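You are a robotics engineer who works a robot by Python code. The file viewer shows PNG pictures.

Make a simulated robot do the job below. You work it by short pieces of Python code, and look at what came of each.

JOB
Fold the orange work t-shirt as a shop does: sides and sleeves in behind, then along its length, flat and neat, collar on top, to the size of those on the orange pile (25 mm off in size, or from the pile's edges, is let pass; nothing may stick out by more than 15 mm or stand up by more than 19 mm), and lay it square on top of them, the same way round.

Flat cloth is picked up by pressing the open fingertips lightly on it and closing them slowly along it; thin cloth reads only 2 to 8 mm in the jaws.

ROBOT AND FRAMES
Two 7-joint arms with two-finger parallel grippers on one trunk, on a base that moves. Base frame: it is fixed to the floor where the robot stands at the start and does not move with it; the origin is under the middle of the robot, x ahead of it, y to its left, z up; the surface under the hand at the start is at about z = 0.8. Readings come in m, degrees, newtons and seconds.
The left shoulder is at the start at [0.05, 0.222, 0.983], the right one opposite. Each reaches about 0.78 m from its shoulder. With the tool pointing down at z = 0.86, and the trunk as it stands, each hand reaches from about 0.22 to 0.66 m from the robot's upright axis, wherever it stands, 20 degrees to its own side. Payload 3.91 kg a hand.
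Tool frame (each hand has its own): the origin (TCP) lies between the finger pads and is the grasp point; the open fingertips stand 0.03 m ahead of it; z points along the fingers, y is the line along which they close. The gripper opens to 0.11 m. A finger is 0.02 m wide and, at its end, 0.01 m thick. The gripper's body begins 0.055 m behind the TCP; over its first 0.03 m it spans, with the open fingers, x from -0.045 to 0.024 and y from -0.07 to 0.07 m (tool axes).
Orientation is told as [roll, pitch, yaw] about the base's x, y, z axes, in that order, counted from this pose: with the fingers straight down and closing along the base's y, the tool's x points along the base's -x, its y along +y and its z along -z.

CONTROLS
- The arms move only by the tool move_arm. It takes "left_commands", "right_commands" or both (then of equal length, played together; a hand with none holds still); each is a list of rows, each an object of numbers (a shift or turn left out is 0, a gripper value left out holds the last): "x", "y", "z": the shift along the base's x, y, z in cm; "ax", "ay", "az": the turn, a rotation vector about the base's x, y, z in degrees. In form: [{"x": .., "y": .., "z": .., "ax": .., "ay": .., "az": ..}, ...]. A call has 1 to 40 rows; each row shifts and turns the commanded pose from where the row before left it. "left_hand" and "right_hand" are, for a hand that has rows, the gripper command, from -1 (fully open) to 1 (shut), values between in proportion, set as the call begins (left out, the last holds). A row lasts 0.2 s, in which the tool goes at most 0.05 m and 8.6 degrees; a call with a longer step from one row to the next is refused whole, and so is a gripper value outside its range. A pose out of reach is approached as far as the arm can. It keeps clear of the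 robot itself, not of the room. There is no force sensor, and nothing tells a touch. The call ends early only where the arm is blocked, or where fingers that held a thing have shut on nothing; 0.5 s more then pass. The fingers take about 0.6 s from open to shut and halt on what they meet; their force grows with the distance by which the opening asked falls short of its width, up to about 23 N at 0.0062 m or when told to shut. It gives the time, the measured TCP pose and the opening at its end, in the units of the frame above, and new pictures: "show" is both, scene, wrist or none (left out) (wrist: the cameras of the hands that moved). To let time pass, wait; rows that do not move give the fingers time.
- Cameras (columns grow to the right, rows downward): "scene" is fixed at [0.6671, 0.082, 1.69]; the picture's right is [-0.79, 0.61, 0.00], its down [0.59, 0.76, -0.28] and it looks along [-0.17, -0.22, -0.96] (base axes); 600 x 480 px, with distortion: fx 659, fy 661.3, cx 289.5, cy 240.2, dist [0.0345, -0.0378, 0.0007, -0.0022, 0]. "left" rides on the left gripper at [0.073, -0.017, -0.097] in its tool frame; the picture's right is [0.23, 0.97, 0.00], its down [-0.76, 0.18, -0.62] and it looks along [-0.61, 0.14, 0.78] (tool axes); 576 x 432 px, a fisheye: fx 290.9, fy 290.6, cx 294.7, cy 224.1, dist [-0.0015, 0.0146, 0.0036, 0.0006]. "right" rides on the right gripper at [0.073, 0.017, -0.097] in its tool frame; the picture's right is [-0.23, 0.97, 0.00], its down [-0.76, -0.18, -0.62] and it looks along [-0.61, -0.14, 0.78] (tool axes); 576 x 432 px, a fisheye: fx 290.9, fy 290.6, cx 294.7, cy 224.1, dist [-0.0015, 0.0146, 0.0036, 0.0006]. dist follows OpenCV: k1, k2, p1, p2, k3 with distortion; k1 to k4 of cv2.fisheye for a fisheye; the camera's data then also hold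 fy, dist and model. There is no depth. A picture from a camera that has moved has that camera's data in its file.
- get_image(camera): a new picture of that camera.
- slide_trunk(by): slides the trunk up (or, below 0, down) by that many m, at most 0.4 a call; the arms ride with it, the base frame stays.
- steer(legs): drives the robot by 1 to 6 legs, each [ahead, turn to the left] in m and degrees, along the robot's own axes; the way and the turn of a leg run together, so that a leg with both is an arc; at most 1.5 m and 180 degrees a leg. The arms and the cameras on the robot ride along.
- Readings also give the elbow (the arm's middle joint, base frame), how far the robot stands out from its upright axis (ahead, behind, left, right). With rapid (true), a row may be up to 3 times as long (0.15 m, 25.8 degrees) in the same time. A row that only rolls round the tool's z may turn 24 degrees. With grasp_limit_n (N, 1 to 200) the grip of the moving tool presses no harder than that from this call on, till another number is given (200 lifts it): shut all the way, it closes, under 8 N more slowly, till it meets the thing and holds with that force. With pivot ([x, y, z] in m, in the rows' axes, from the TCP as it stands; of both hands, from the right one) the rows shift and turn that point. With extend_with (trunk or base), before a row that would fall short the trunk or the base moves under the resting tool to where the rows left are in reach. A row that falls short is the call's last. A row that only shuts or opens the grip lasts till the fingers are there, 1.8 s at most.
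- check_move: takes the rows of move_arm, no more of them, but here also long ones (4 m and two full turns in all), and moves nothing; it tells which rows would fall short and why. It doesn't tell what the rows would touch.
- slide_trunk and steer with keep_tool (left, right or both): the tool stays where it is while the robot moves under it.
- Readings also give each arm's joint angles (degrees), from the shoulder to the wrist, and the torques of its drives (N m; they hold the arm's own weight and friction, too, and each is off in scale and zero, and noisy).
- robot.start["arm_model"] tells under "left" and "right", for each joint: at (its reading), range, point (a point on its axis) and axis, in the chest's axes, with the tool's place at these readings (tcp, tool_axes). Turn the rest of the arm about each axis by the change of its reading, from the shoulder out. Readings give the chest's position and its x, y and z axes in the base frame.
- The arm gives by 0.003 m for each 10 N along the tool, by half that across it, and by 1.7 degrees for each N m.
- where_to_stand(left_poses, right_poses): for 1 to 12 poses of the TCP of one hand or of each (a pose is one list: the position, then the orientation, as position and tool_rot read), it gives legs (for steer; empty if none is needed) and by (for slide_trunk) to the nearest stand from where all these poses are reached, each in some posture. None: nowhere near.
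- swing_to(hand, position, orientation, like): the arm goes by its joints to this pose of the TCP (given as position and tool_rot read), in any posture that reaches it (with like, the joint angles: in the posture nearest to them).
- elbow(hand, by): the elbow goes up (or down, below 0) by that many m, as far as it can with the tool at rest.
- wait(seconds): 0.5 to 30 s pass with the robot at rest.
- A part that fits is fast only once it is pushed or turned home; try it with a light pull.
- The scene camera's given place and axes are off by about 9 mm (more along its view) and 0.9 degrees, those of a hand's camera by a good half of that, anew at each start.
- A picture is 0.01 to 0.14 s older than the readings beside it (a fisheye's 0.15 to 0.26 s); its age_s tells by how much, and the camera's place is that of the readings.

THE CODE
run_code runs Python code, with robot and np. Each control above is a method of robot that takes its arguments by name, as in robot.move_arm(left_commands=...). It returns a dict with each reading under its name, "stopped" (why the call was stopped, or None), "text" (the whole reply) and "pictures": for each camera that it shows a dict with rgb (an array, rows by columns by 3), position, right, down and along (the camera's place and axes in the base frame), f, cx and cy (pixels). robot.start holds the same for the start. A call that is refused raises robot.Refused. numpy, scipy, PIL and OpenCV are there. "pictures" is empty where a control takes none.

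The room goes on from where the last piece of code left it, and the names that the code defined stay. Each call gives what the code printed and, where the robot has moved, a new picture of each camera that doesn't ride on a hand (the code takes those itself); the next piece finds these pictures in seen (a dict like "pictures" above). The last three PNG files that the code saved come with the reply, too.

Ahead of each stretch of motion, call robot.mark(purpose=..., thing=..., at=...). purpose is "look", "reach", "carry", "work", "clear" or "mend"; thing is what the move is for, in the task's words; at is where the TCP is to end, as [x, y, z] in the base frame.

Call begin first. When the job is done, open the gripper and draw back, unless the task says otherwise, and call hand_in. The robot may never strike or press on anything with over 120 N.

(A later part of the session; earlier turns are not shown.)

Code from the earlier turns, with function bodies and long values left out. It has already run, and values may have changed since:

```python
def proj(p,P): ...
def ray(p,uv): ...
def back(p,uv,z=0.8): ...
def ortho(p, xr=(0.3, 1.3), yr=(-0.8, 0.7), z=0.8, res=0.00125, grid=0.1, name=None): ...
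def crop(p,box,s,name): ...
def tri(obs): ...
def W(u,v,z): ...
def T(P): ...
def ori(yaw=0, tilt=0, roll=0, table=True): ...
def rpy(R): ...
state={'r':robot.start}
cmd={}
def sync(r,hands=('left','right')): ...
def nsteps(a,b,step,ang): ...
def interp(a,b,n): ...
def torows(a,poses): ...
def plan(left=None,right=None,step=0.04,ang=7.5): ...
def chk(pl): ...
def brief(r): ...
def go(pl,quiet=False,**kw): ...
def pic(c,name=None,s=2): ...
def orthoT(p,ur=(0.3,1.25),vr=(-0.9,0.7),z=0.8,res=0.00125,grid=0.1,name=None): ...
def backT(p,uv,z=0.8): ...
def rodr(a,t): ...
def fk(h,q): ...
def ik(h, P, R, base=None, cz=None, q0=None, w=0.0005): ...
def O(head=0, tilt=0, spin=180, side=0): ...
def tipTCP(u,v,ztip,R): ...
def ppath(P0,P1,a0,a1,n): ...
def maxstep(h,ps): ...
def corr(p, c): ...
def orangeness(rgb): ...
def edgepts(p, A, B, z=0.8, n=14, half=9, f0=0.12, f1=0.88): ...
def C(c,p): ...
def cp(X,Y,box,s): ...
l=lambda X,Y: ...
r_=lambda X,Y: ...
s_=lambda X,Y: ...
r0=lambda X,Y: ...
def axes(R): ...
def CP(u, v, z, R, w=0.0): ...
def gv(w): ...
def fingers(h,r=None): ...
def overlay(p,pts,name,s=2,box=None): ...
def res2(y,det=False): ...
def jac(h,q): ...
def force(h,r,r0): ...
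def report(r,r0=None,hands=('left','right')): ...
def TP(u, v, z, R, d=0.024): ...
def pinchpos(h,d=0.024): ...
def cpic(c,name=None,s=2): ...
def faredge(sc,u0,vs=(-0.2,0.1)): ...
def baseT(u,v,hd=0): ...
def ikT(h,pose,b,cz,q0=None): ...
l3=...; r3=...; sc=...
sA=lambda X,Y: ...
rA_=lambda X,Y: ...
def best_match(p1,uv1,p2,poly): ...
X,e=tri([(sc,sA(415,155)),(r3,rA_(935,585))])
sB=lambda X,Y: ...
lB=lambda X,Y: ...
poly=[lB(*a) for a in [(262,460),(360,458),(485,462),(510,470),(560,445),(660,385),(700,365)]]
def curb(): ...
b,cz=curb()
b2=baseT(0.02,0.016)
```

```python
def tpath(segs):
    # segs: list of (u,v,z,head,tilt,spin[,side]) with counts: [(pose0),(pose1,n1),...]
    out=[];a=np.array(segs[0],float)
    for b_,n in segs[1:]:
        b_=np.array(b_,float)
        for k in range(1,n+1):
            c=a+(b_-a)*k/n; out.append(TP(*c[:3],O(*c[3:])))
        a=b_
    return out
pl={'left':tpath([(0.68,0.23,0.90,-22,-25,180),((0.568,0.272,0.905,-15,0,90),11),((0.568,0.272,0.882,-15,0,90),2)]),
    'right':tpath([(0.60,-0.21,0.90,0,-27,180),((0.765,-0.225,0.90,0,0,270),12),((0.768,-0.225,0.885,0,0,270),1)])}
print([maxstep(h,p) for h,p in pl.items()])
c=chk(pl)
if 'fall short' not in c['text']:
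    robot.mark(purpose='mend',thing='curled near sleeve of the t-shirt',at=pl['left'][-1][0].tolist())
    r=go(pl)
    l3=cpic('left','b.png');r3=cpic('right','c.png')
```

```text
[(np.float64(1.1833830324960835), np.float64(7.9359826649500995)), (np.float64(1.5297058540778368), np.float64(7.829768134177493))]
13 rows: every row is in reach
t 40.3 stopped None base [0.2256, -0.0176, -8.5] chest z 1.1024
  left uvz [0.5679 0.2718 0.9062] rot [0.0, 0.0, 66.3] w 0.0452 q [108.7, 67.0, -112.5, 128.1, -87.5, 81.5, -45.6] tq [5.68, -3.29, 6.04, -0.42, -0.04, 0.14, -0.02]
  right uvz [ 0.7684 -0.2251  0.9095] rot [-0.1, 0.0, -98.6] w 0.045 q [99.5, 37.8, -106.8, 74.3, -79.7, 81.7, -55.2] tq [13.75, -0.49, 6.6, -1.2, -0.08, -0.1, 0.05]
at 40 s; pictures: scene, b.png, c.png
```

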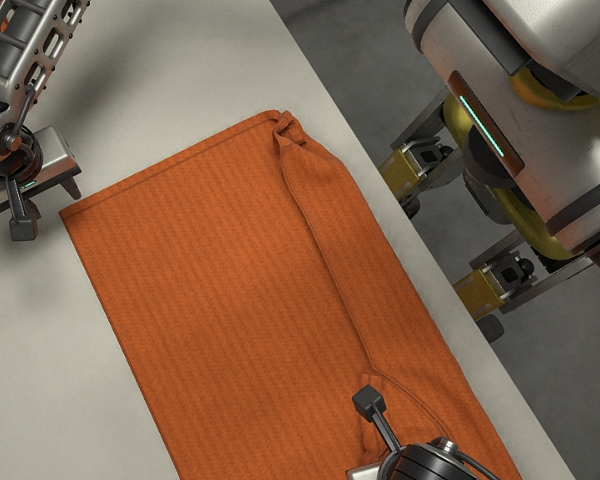

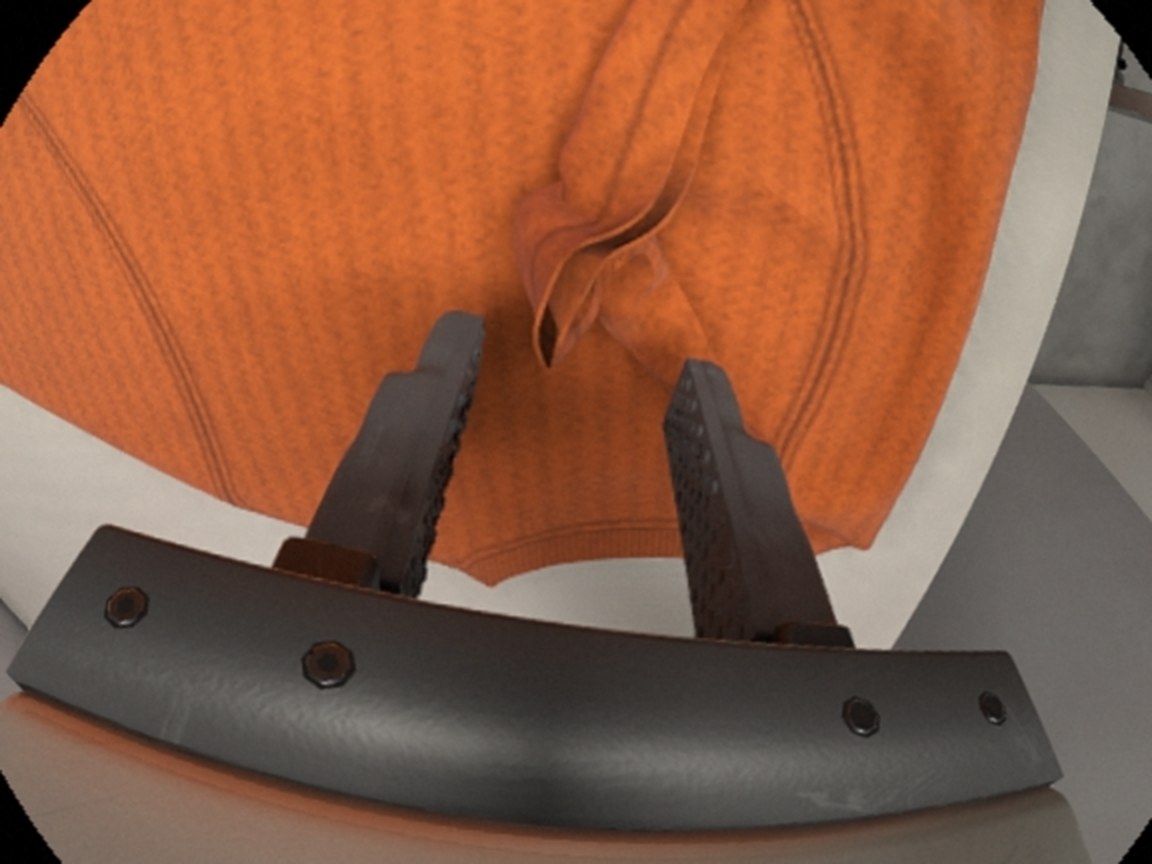

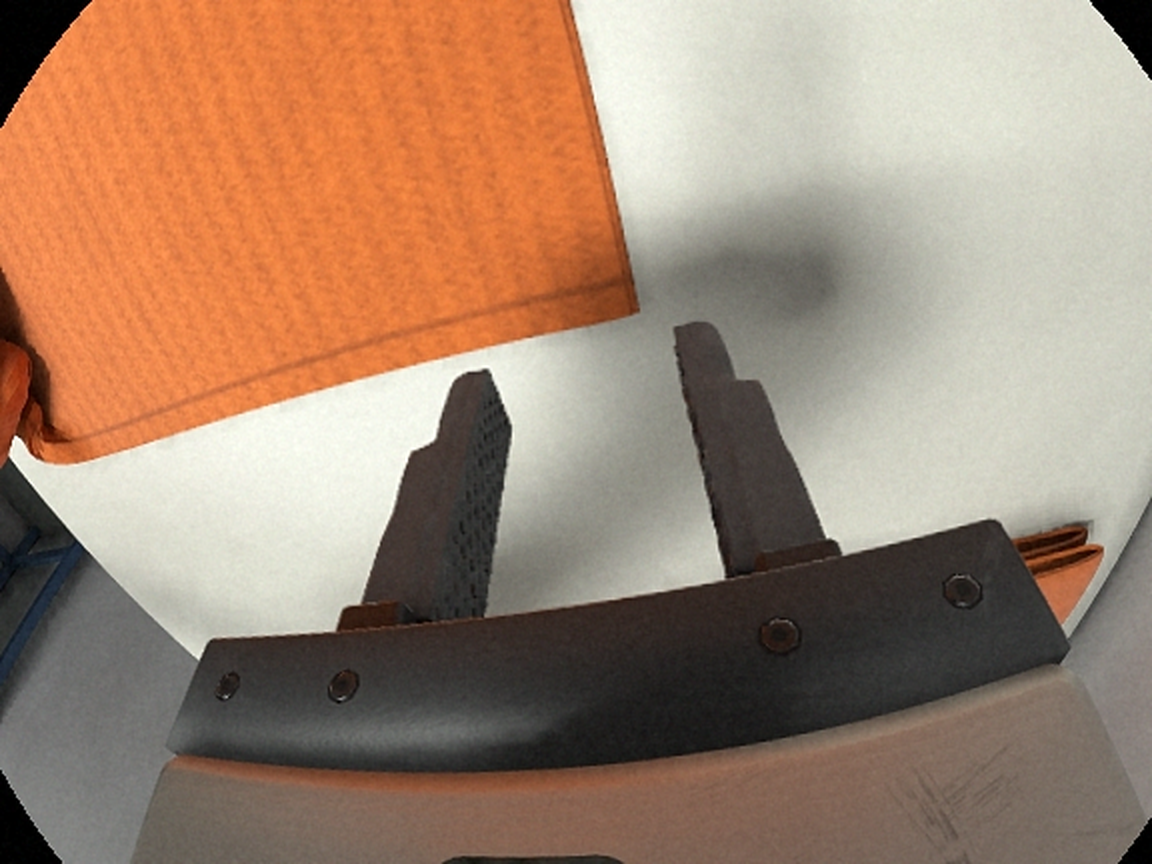

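```python
print(backT(l3,np.array([(549,367),(535,325),(570,258)])/2,0.858).round(3))
orthoT(l3,(0.35,0.85),(0.1,0.55),z=0.806,res=0.0005,grid=0.05,name='a.png')
pl=plan(left=[TP(0.571,0.272,0.846,O(-15,0,90))],step=0.012)
go(pl,quiet=True)
r=go({'left':[cmd['left']]},left_hand=1,grasp_limit_n=12,quiet=True); report(r,hands=['left'])
l3=cpic('left','b.png')
```

```text
[[0.576 0.282 0.858]
 [0.579 0.269 0.858]
 [0.569 0.251 0.858]]
left err mm [0.  0.1 0.1] w 0.0031 F
at 44 s; pictures: scene, a.png, b.png
```

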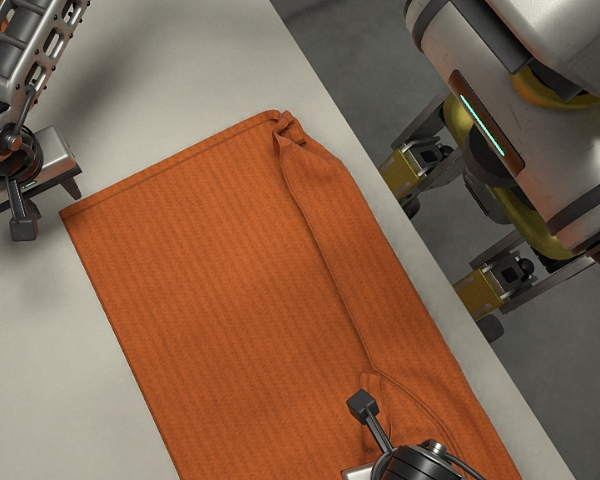

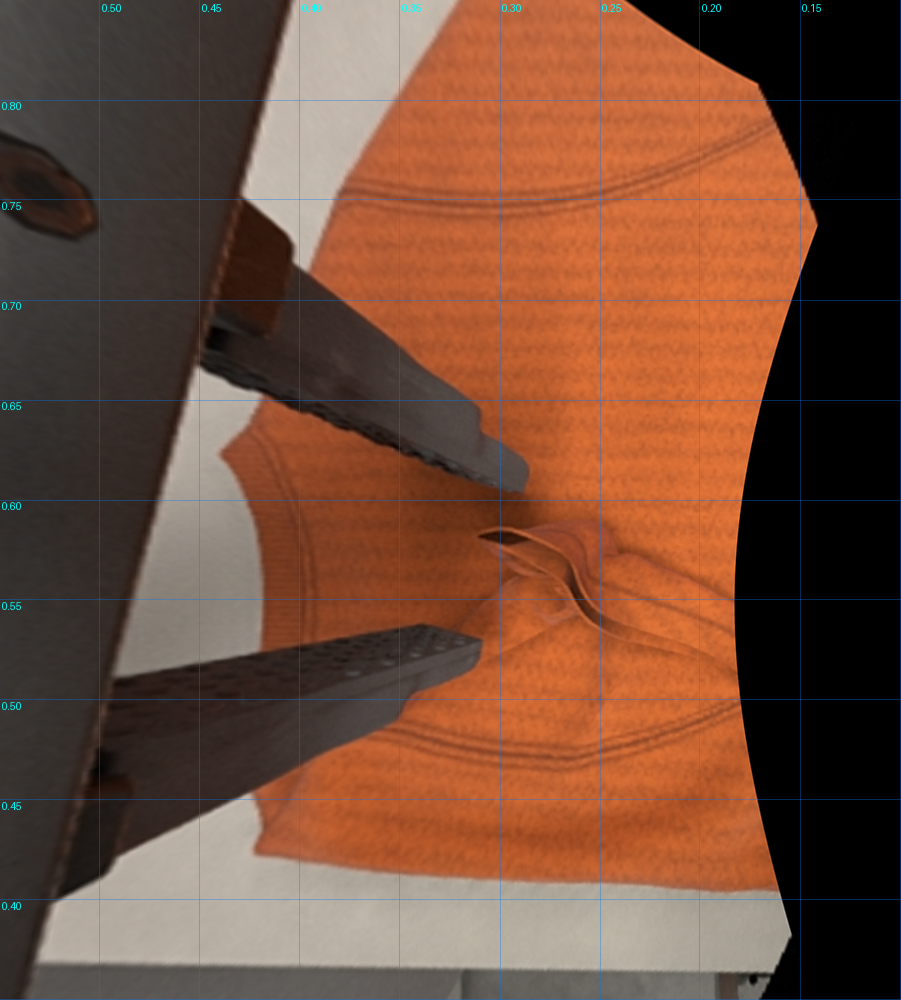

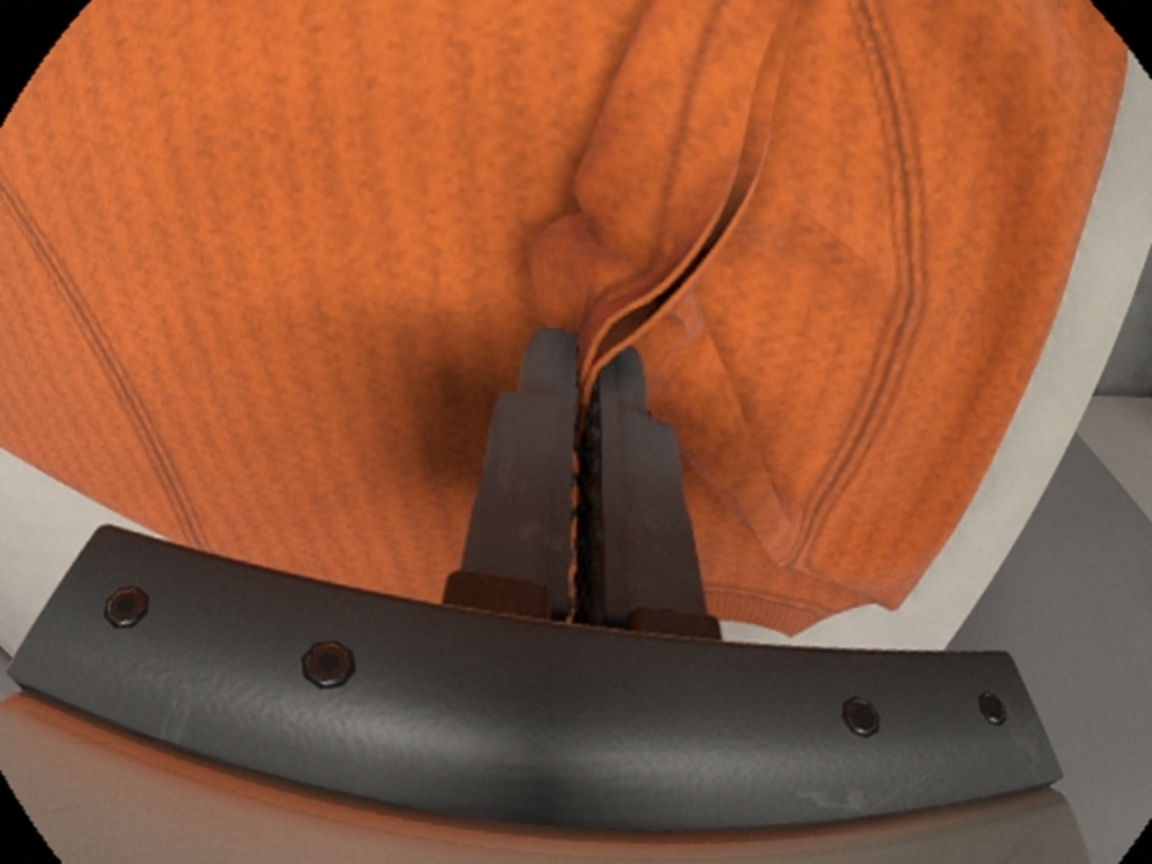

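```python
pl={'left':tpath([(0.571,0.272,0.846,-15,0,90),((0.588,0.276,0.875,-25,-20,90),4),((0.622,0.274,0.858,-32,-42,90),4),((0.636,0.270,0.832,-32,-50,90),3)])}
c=chk(pl)
if 'fall short' not in c['text']:
    robot.mark(purpose='mend',thing='curled near sleeve of the t-shirt',at=pl['left'][-1][0].tolist())
    r=go(pl)
    l3=cpic('left','b.png')
    sc=cpic('scene');orthoT(sc,(0.3,0.85),(-0.3,0.45),z=0.806,res=0.0007,grid=0.05,name='a.png')
```

```text
11 rows: every row is in reach
t 46.4 stopped None base [0.2256, -0.0176, -8.5] chest z 1.1038
  left uvz [0.6516 0.2605 0.8477] rot [49.8, -0.3, 49.4] w 0.0034 q [90.0, 21.4, -119.6, 64.0, -70.2, 113.2, -82.8] tq [10.54, 0.52, 4.76, -1.58, -0.08, 0.93, -0.08]
  right uvz [ 0.7682 -0.2251  0.9092] rot [0.0, 0.0, -98.7] w 0.045 q [99.4, 37.9, -106.8, 74.4, -79.8, 81.5, -55.1] tq [13.55, -0.35, 6.84, -1.64, -0.06, -0.06, -0.08]
at 47 s; pictures: scene, b.png, a.png
```

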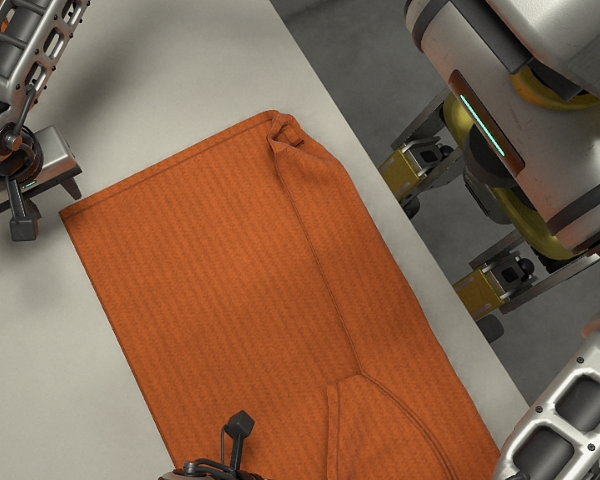

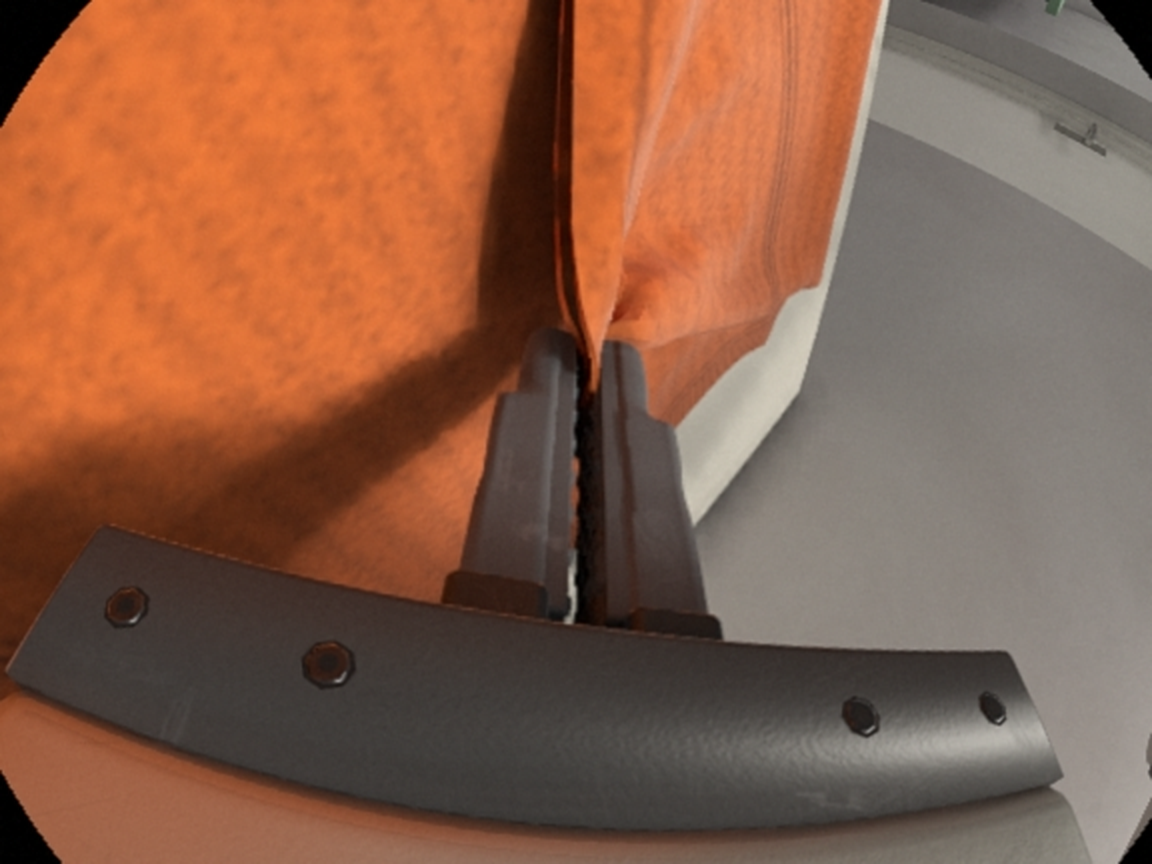

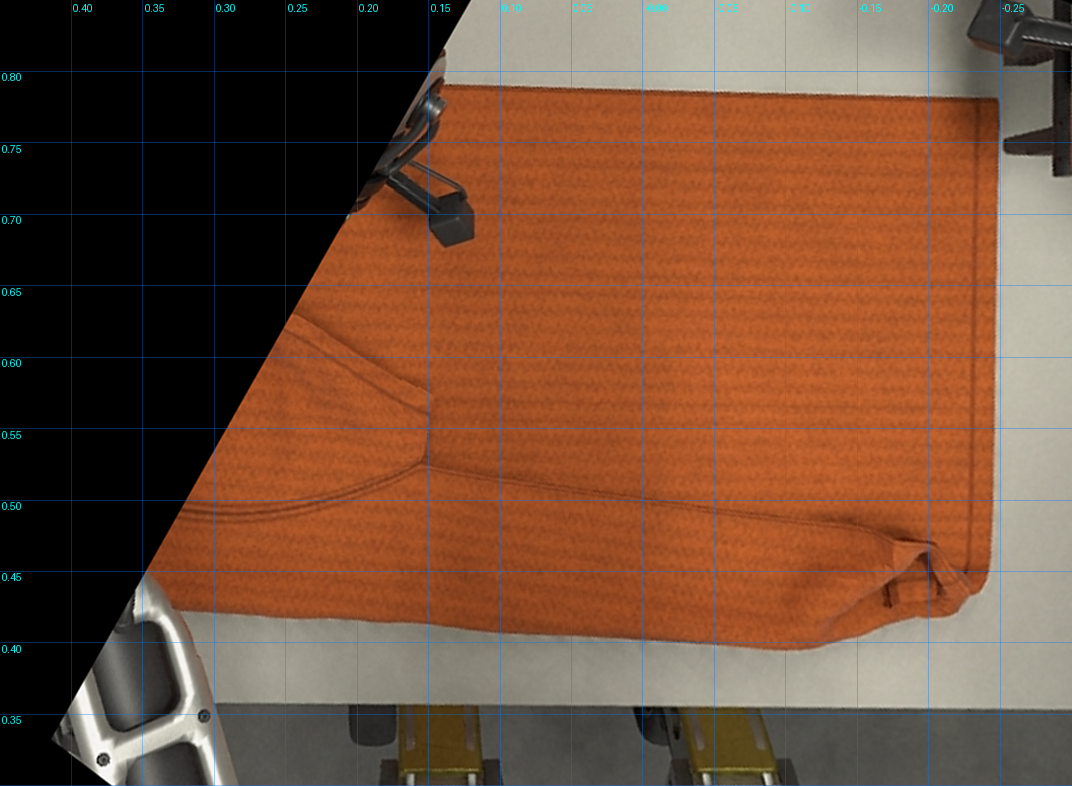

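```python
b=baseT(0.125,0.016);cz=1.103
for t in (-30,-40): print(ikT('left',TP(0.606,0.28,0.83,O(-32,t,90)),b,cz))
print(ikT('left',cmd['left'],b,cz))
print(ikT('left',TP(0.34,0.29,0.99,O(0,0,90,-15)),b,cz))
print(ikT('right',TP(0.45,-0.2,0.848,O(-40,0,270)),b,cz))
print(ikT('right',TP(0.365,-0.235,0.895,O(0,-5,270)),b,cz))
print(ikT('right',TP(0.485,-0.235,0.825,O(0,-50,270)),b,cz))
```

```text
l q[93, 25, -116, 59, -75, 100, -91] err 0.0,0.0 elbow [0.45, 0.35, 1.11]
l q[89, 15, -119, 43, -74, 109, -98] err 0.0,0.0 elbow [0.47, 0.3, 1.09]
l q[85, 0, -146, 17, -55, 114, -113] err 22.7,3.4 elbow [0.47, 0.23, 1.06]
l q[166, 102, -133, 143, -60, 107, -34] err 4.6,0.5 elbow [0.18, 0.53, 1.05]
r q[99, 61, -109, 131, -94, 78, 20] err 0.0,0.0 elbow [0.33, -0.46, 1.12]
r q[125, 74, -126, 143, -81, 84, -25] err 9.5,1.1 elbow [0.26, -0.49, 1.15]
r q[86, 37, -112, 73, -58, 108, -56] err 0.0,0.0 elbow [0.42, -0.37, 1.08]
at 47 s; pictures: none, as the robot has not moved
```

```python
pl={'left':tpath([(0.636,0.270,0.832,-32,-50,90),((0.60,0.275,0.885,-27,-35,90),4),((0.545,0.28,0.94,-20,-18,90),4)]),
    'right':tpath([(0.768,-0.225,0.885,0,0,270),((0.61,-0.20,0.915,-35,0,270),8)])}
print(ikT('left',pl['left'][-1],baseT(0.065,0.016),1.103))
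c=chk(pl)
if 'fall short' not in c['text']:
    robot.mark(purpose='mend',thing='near side fold of the t-shirt',at=pl['left'][-1][0].tolist())
    r=go(pl,quiet=True)
    r=robot.steer(legs=[[-0.16,0]],keep_tool='left'); sync(r); brief(r); print(T(np.r_[r['robot x, y, heading'][:2],0]))
    l3=cpic('left','b.png');r3=cpic('right','c.png');sc=cpic('scene')
```

```text
l q[106, 37, -109, 73, -71, 102, -76] err 0.0,0.0 elbow [0.36, 0.4, 1.17]
8 rows: every row is in reach
t 52.6 stopped None base [0.0695, 0.0092, -8.4] chest z 1.1032
  left uvz [0.5488 0.2779 0.9634] rot [17.9, -0.3, 61.5] w 0.0034 q [106.5, 36.8, -110.0, 74.4, -70.3, 101.6, -75.3] tq [9.89, -2.17, 5.93, -2.74, 0.04, 0.51, -0.14]
  right uvz [ 0.4474 -0.2007  0.9395] rot [0.0, 0.1, -133.5] w 0.045 q [110.2, 56.1, -108.5, 118.9, -81.1, 83.2, 5.5] tq [9.59, -1.17, 6.63, -1.94, -0.09, -0.06, -0.07]
[0.06734284 0.01948927 0.        ]
at 53 s; pictures: scene, b.png, c.png
```

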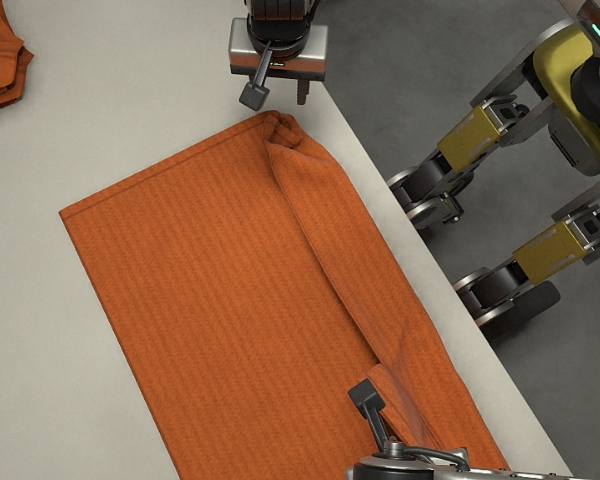

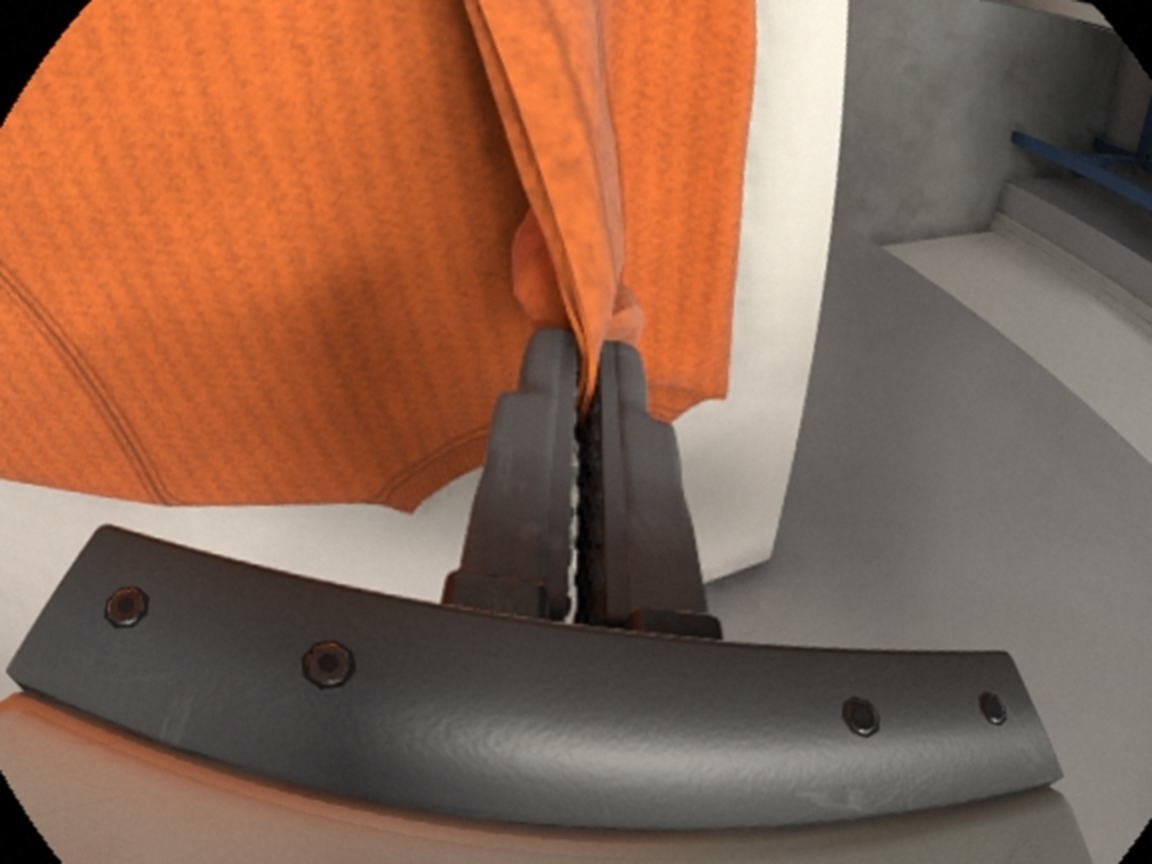

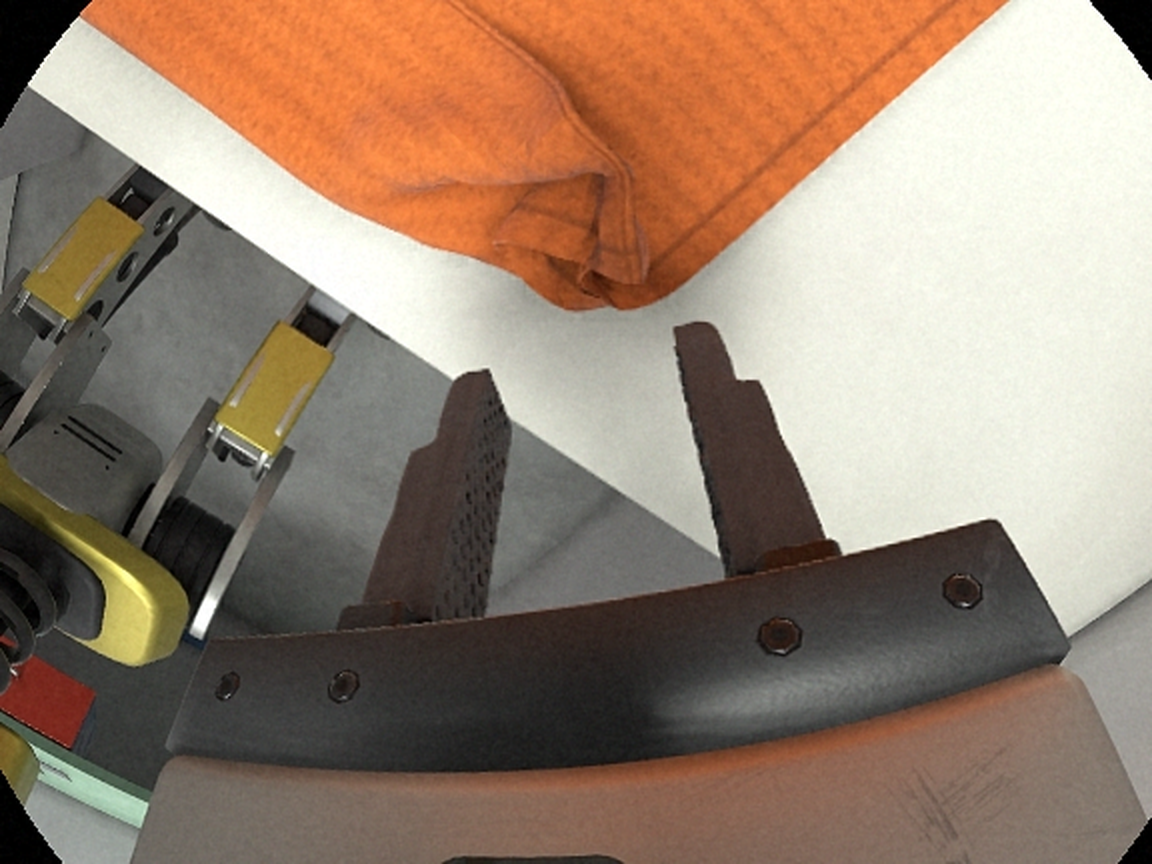

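```python
crop(sc,(240,95,340,195),10,'a.png');crop(r3,(220,50,350,170),8,'b.png')
orthoT(l3,(0.35,0.85),(0.1,0.55),z=0.806,res=0.0005,grid=0.05,name='c.png')
```

```text
at 53 s; pictures: a.png, b.png, c.png
```

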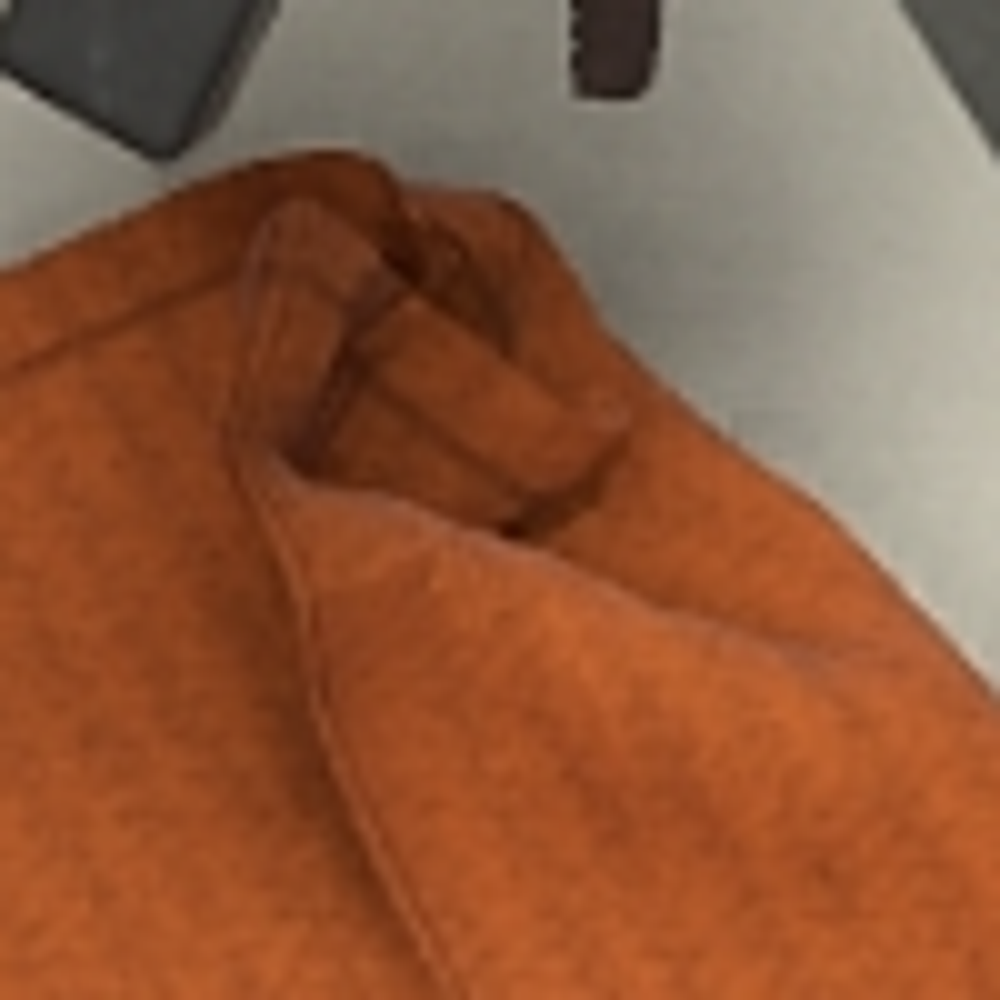

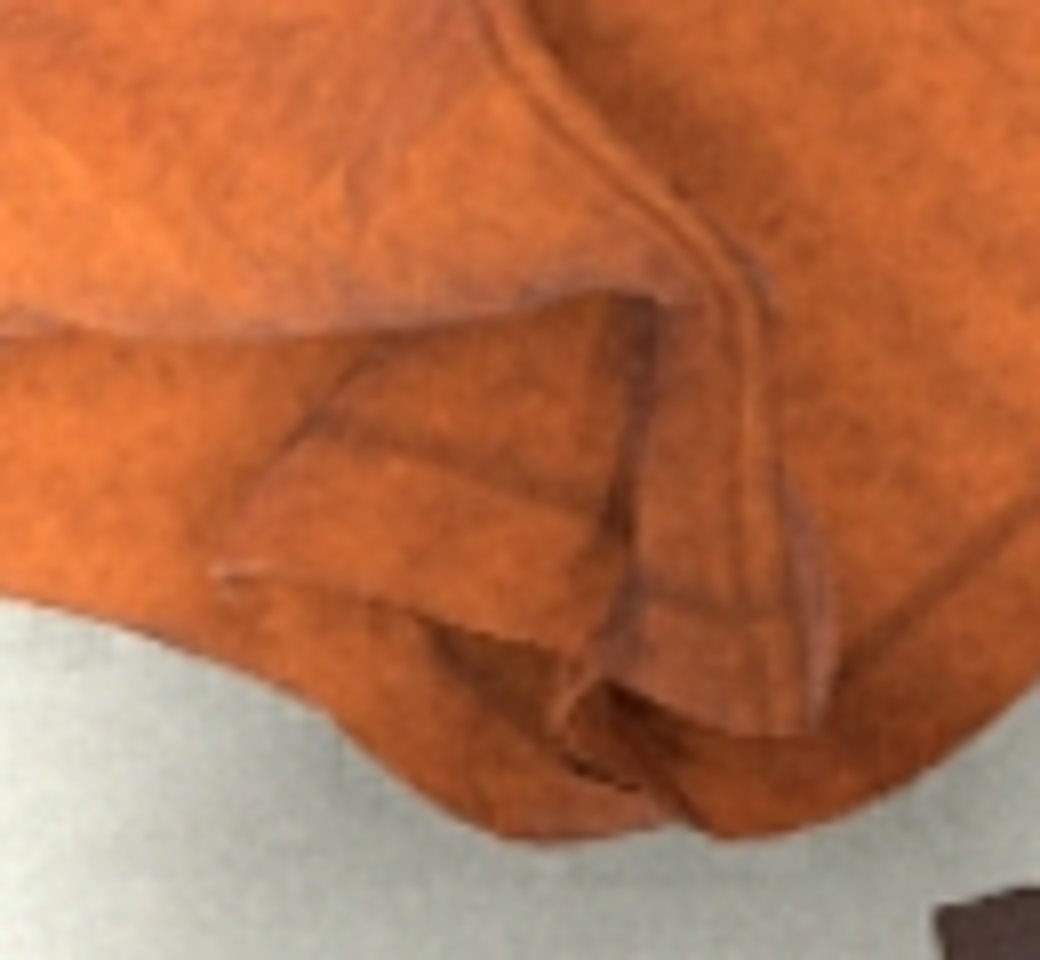

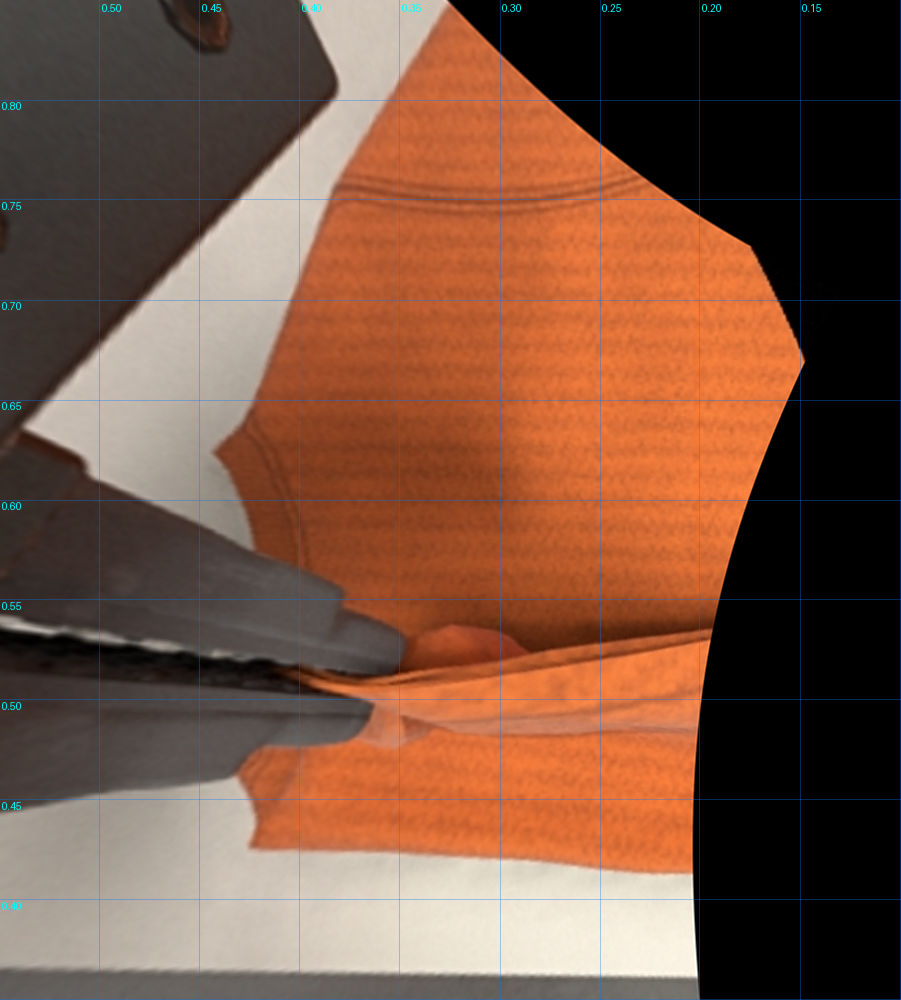

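```python
sA=lambda X,Y:cp(X,Y,(240,95),10); rA_=lambda X,Y:cp(X,Y,(220,50),8)
for nm,a,b in [('corner',(290,205),(790,735)),('seam at hem line',(272,262),(762,612)),('kink',(245,455),(740,300)),('hem lower',(390,270),(605,680)),('hem far',(622,412),(218,572)),('hemline',(360,365),(605,520))]:
    X,e=tri([(sc,sA(*a)),(r3,rA_(*b))]);print(nm,T(X).round(4),e)
```

```text
corner [ 0.4567 -0.2173  0.8398] [array([ 0.2, -0.1]), array([ 0.2, -0.3])]
seam at hem line [ 0.4679 -0.2012  0.8605] [array([ 0.1, -0.1]), array([ 0.2, -0.2])]
kink [ 0.4826 -0.1857  0.8421] [array([-0.5,  0.1]), array([-1. ,  0.5])]
hem lower [ 0.4496 -0.201   0.8405] [array([ 0.1, -0.1]), array([ 0.1, -0.2])]
hem far [ 0.4303 -0.1698  0.8292] [array([-0.5,  0.6]), array([-0.5,  1.3])]
hemline [ 0.4599 -0.1918  0.8368] [array([-0.,  0.]), array([-0.1,  0.1])]
at 53 s; pictures: none, as the robot has not moved
```

```python
for z in (0.845,0.855,0.865): print(z,backT(r3,[rA_(790,735),rA_(762,612),rA_(740,300)],z).round(3).tolist())
r3a=r3
pl=plan(right=[TP(0.461,-0.204,0.878,O(-35,0,270))],step=0.015)
robot.mark(purpose='mend',thing='bunched near hem corner of the t-shirt',at=pl['right'][-1][0].tolist())
r=go(pl,quiet=True,right_hand=gv(0.036))
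r3=cpic('right','c.png'); crop(r3,(220,90,370,230),7,'b.png')
```

```text
0.845 [[0.458, -0.216, 0.845], [0.465, -0.206, 0.845], [0.484, -0.185, 0.845]]
0.855 [[0.46, -0.212, 0.855], [0.467, -0.203, 0.855], [0.485, -0.184, 0.855]]
0.865 [[0.463, -0.209, 0.865], [0.469, -0.2, 0.865], [0.486, -0.182, 0.865]]
at 54 s; pictures: scene, c.png, b.png
```

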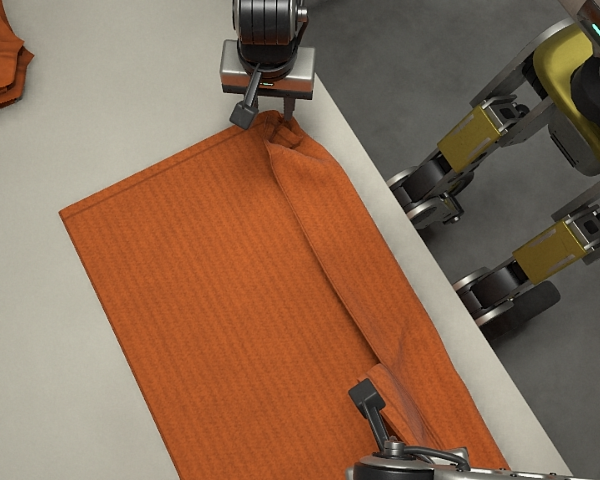

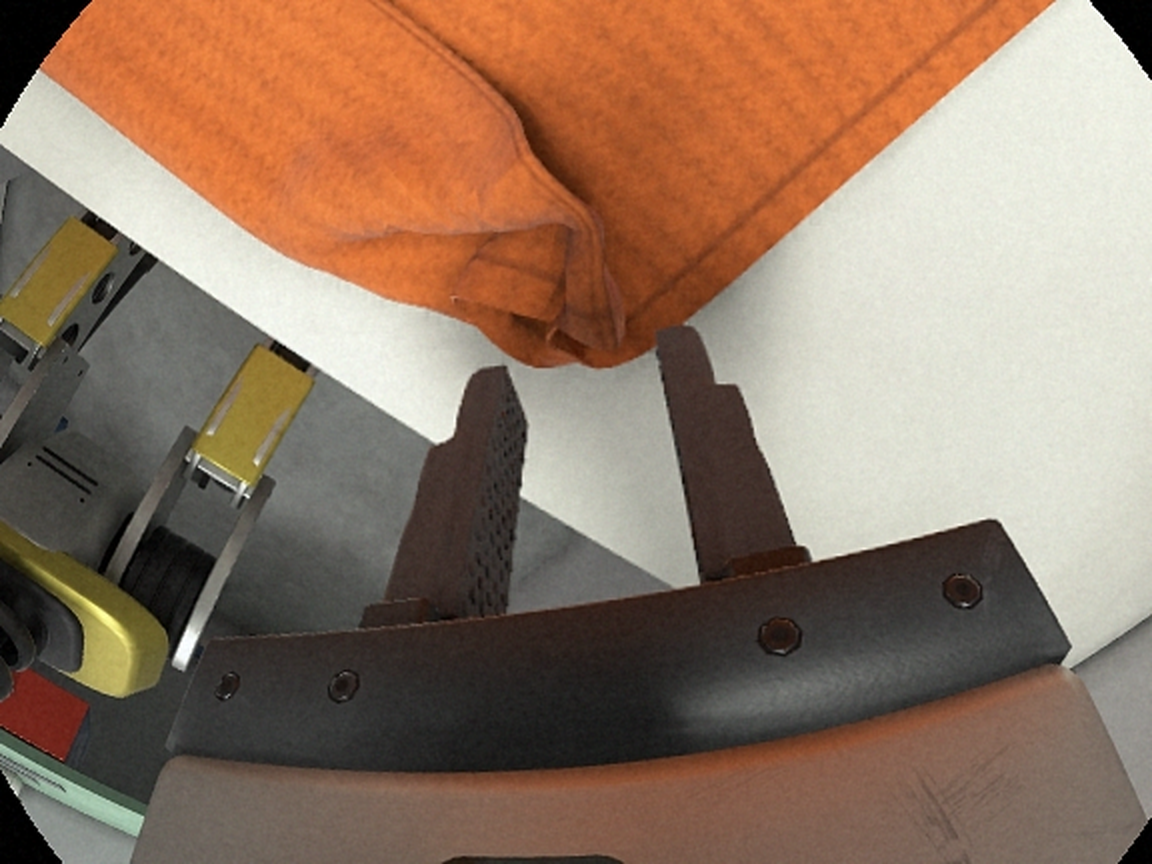

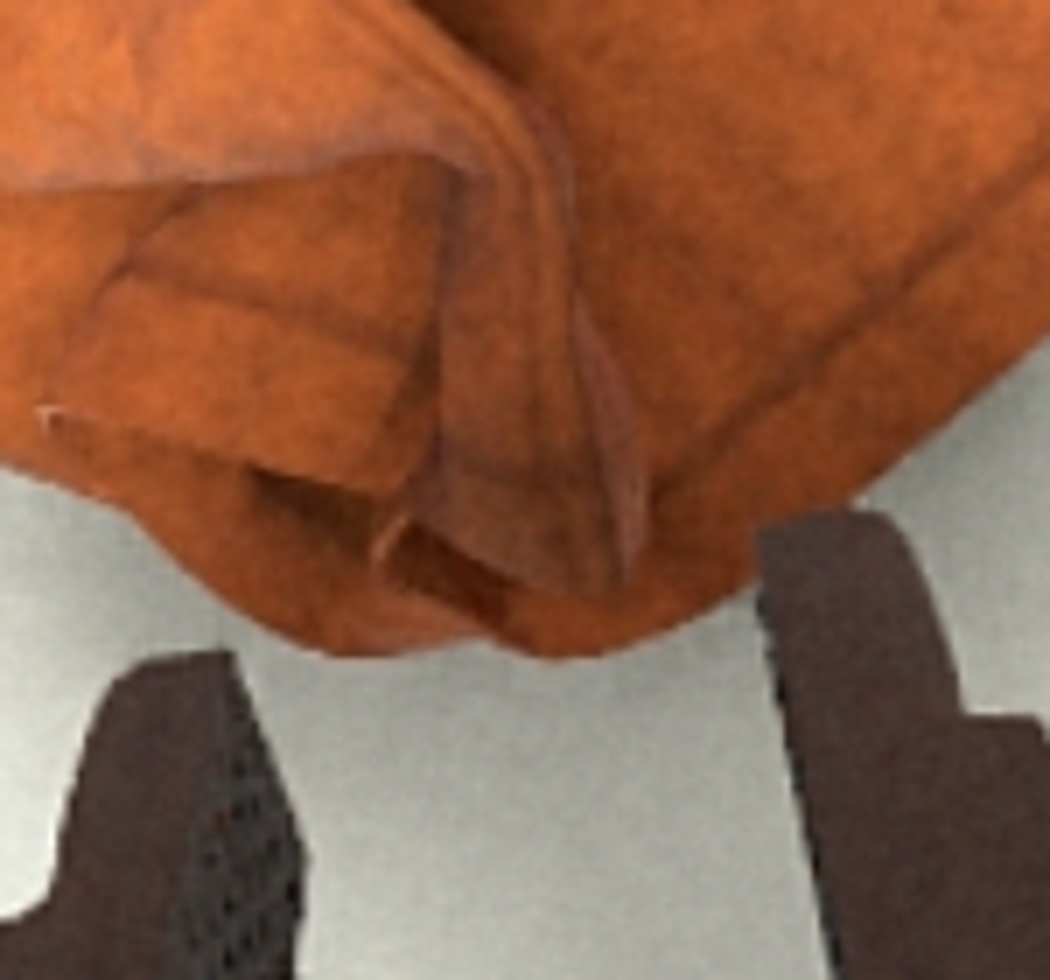

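```python
rB=lambda X,Y:cp(X,Y,(220,90),7)
for nm,a,b in [('corner',(600,598),(790,735)),('seam at hem line',(565,480),(762,612)),('kink',(530,165),(740,300)),('hem lower',(410,520),(605,680)),('hem far',(40,410),(218,572)),('hemline',(405,360),(605,520))]:
    X,e=tri([(r3,rB(*a)),(r3a,rA_(*b))]);print(nm,T(X).round(4),e)
```

```text
corner [ 0.4549 -0.2198  0.8333] [array([-0.4, -0.1]), array([0.3, 0.1])]
seam at hem line [ 0.4625 -0.2088  0.8351] [array([-0.2, -0.1]), array([0.2, 0.1])]
kink [ 0.4827 -0.1869  0.8365] [array([0.1, 0.1]), array([-0.1, -0.1])]
hem lower [ 0.4426 -0.2071  0.8159] [array([0.5, 0.3]), array([-0.4, -0.2])]
hem far [ 0.4223 -0.172   0.8033] [array([-0.1, -0.1]), array([0.1, 0.1])]
hemline [ 0.4548 -0.1962  0.8136] [array([0.6, 0.4]), array([-0.5, -0.3])]
at 54 s; pictures: none, as the robot has not moved
```

```python
pl=plan(right=[TP(0.457,-0.2095,0.830,O(-35,0,270))],step=0.014)
r=go(pl,quiet=True); report(r,hands=['right'])
r3=cpic('right'); crop(r3,(220,110,370,250),6,'b.png')
r=go({'right':[cmd['right']]},right_hand=1,grasp_limit_n=12,quiet=True); report(r,hands=['right'])
r3=cpic('right'); crop(r3,(220,110,370,250),6,'c.png')
```

```text
right err mm [0.1 0.2 0.2] w 0.0361 F    
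right err mm [-0.5  0.6  0.3] w 0.0026 F
at 57 s; pictures: scene, b.png, c.png
```

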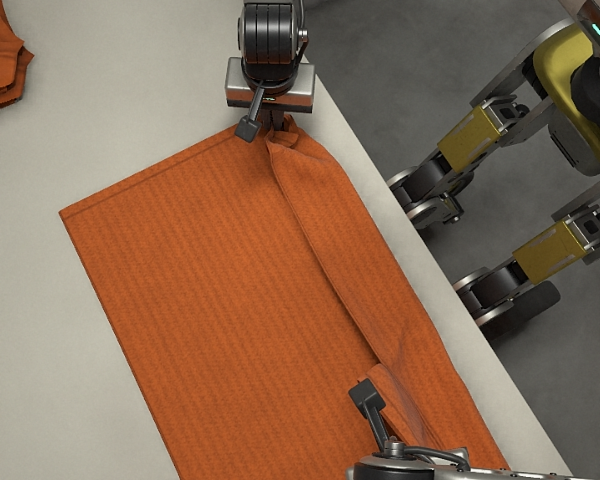

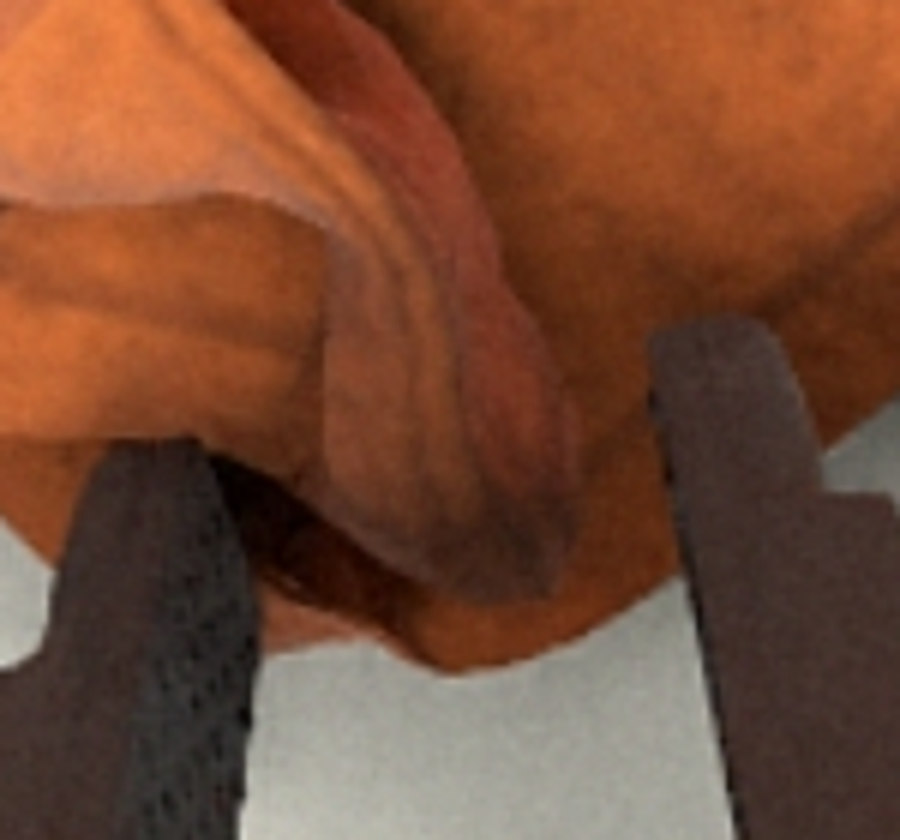

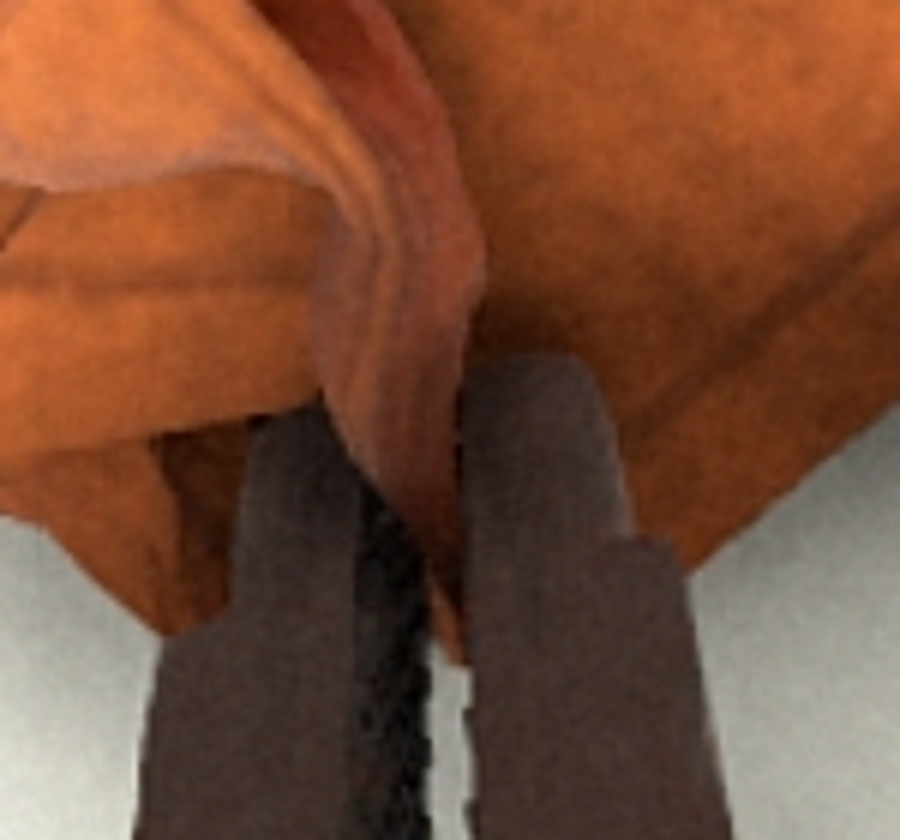

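```python
def cur(h,head,tilt,spin,side=0):
    p=pinchpos(h); return (p[0],p[1],p[2],head,tilt,spin,side)
pl={'left':tpath([cur('left',-20,-18,90),((0.49,0.284,0.98,-12,-14,90,10),4),((0.42,0.288,1.005,-4,-8,90,18),4),((0.345,0.29,0.995,0,-2,90,20),4)]),
    'right':tpath([cur('right',-35,0,270),((0.448,-0.222,0.872,-22,0,270,0),4),((0.41,-0.234,0.895,-8,0,270,0),4),((0.362,-0.24,0.892,0,5,270,0),4)])}
print([maxstep(h,p) for h,p in pl.items()])
c=chk(pl)
if 'fall short' not in c['text']:
    robot.mark(purpose='mend',thing='near side fold of the t-shirt',at=pl['left'][-1][0].tolist())
    r=go(pl,grasp_limit_n=20)
    l3=cpic('left','b.png');r3=cpic('right','c.png')
    sc=cpic('scene');orthoT(sc,(0.25,0.85),(-0.35,0.45),z=0.806,res=0.0007,grid=0.05,name='a.png')
```

```text
[(np.float64(1.9391460495995356), np.float64(3.0053493085007323)), (np.float64(1.2643866261986396), np.float64(3.500000000000005))]
12 rows: every row is in reach
t 59.5 stopped None base [0.0694, 0.0092, -8.4] chest z 1.1029
  left uvz [0.3451 0.2821 1.0174] rot [2.1, -19.7, 80.5] w 0.0031 q [134.0, 58.6, -114.6, 136.2, -69.4, 103.8, -19.5] tq [4.86, -5.45, 4.88, -3.7, -0.04, 0.68, -0.15]
  right uvz [ 0.3598 -0.2397  0.9158] rot [5.2, 0.0, -98.5] w 0.0026 q [109.3, 76.8, -110.0, 141.9, -93.0, 83.6, -25.3] tq [6.03, -2.06, 5.56, -0.96, -0.08, 0.03, -0.09]
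at 60 s; pictures: scene, b.png, c.png, a.png
```

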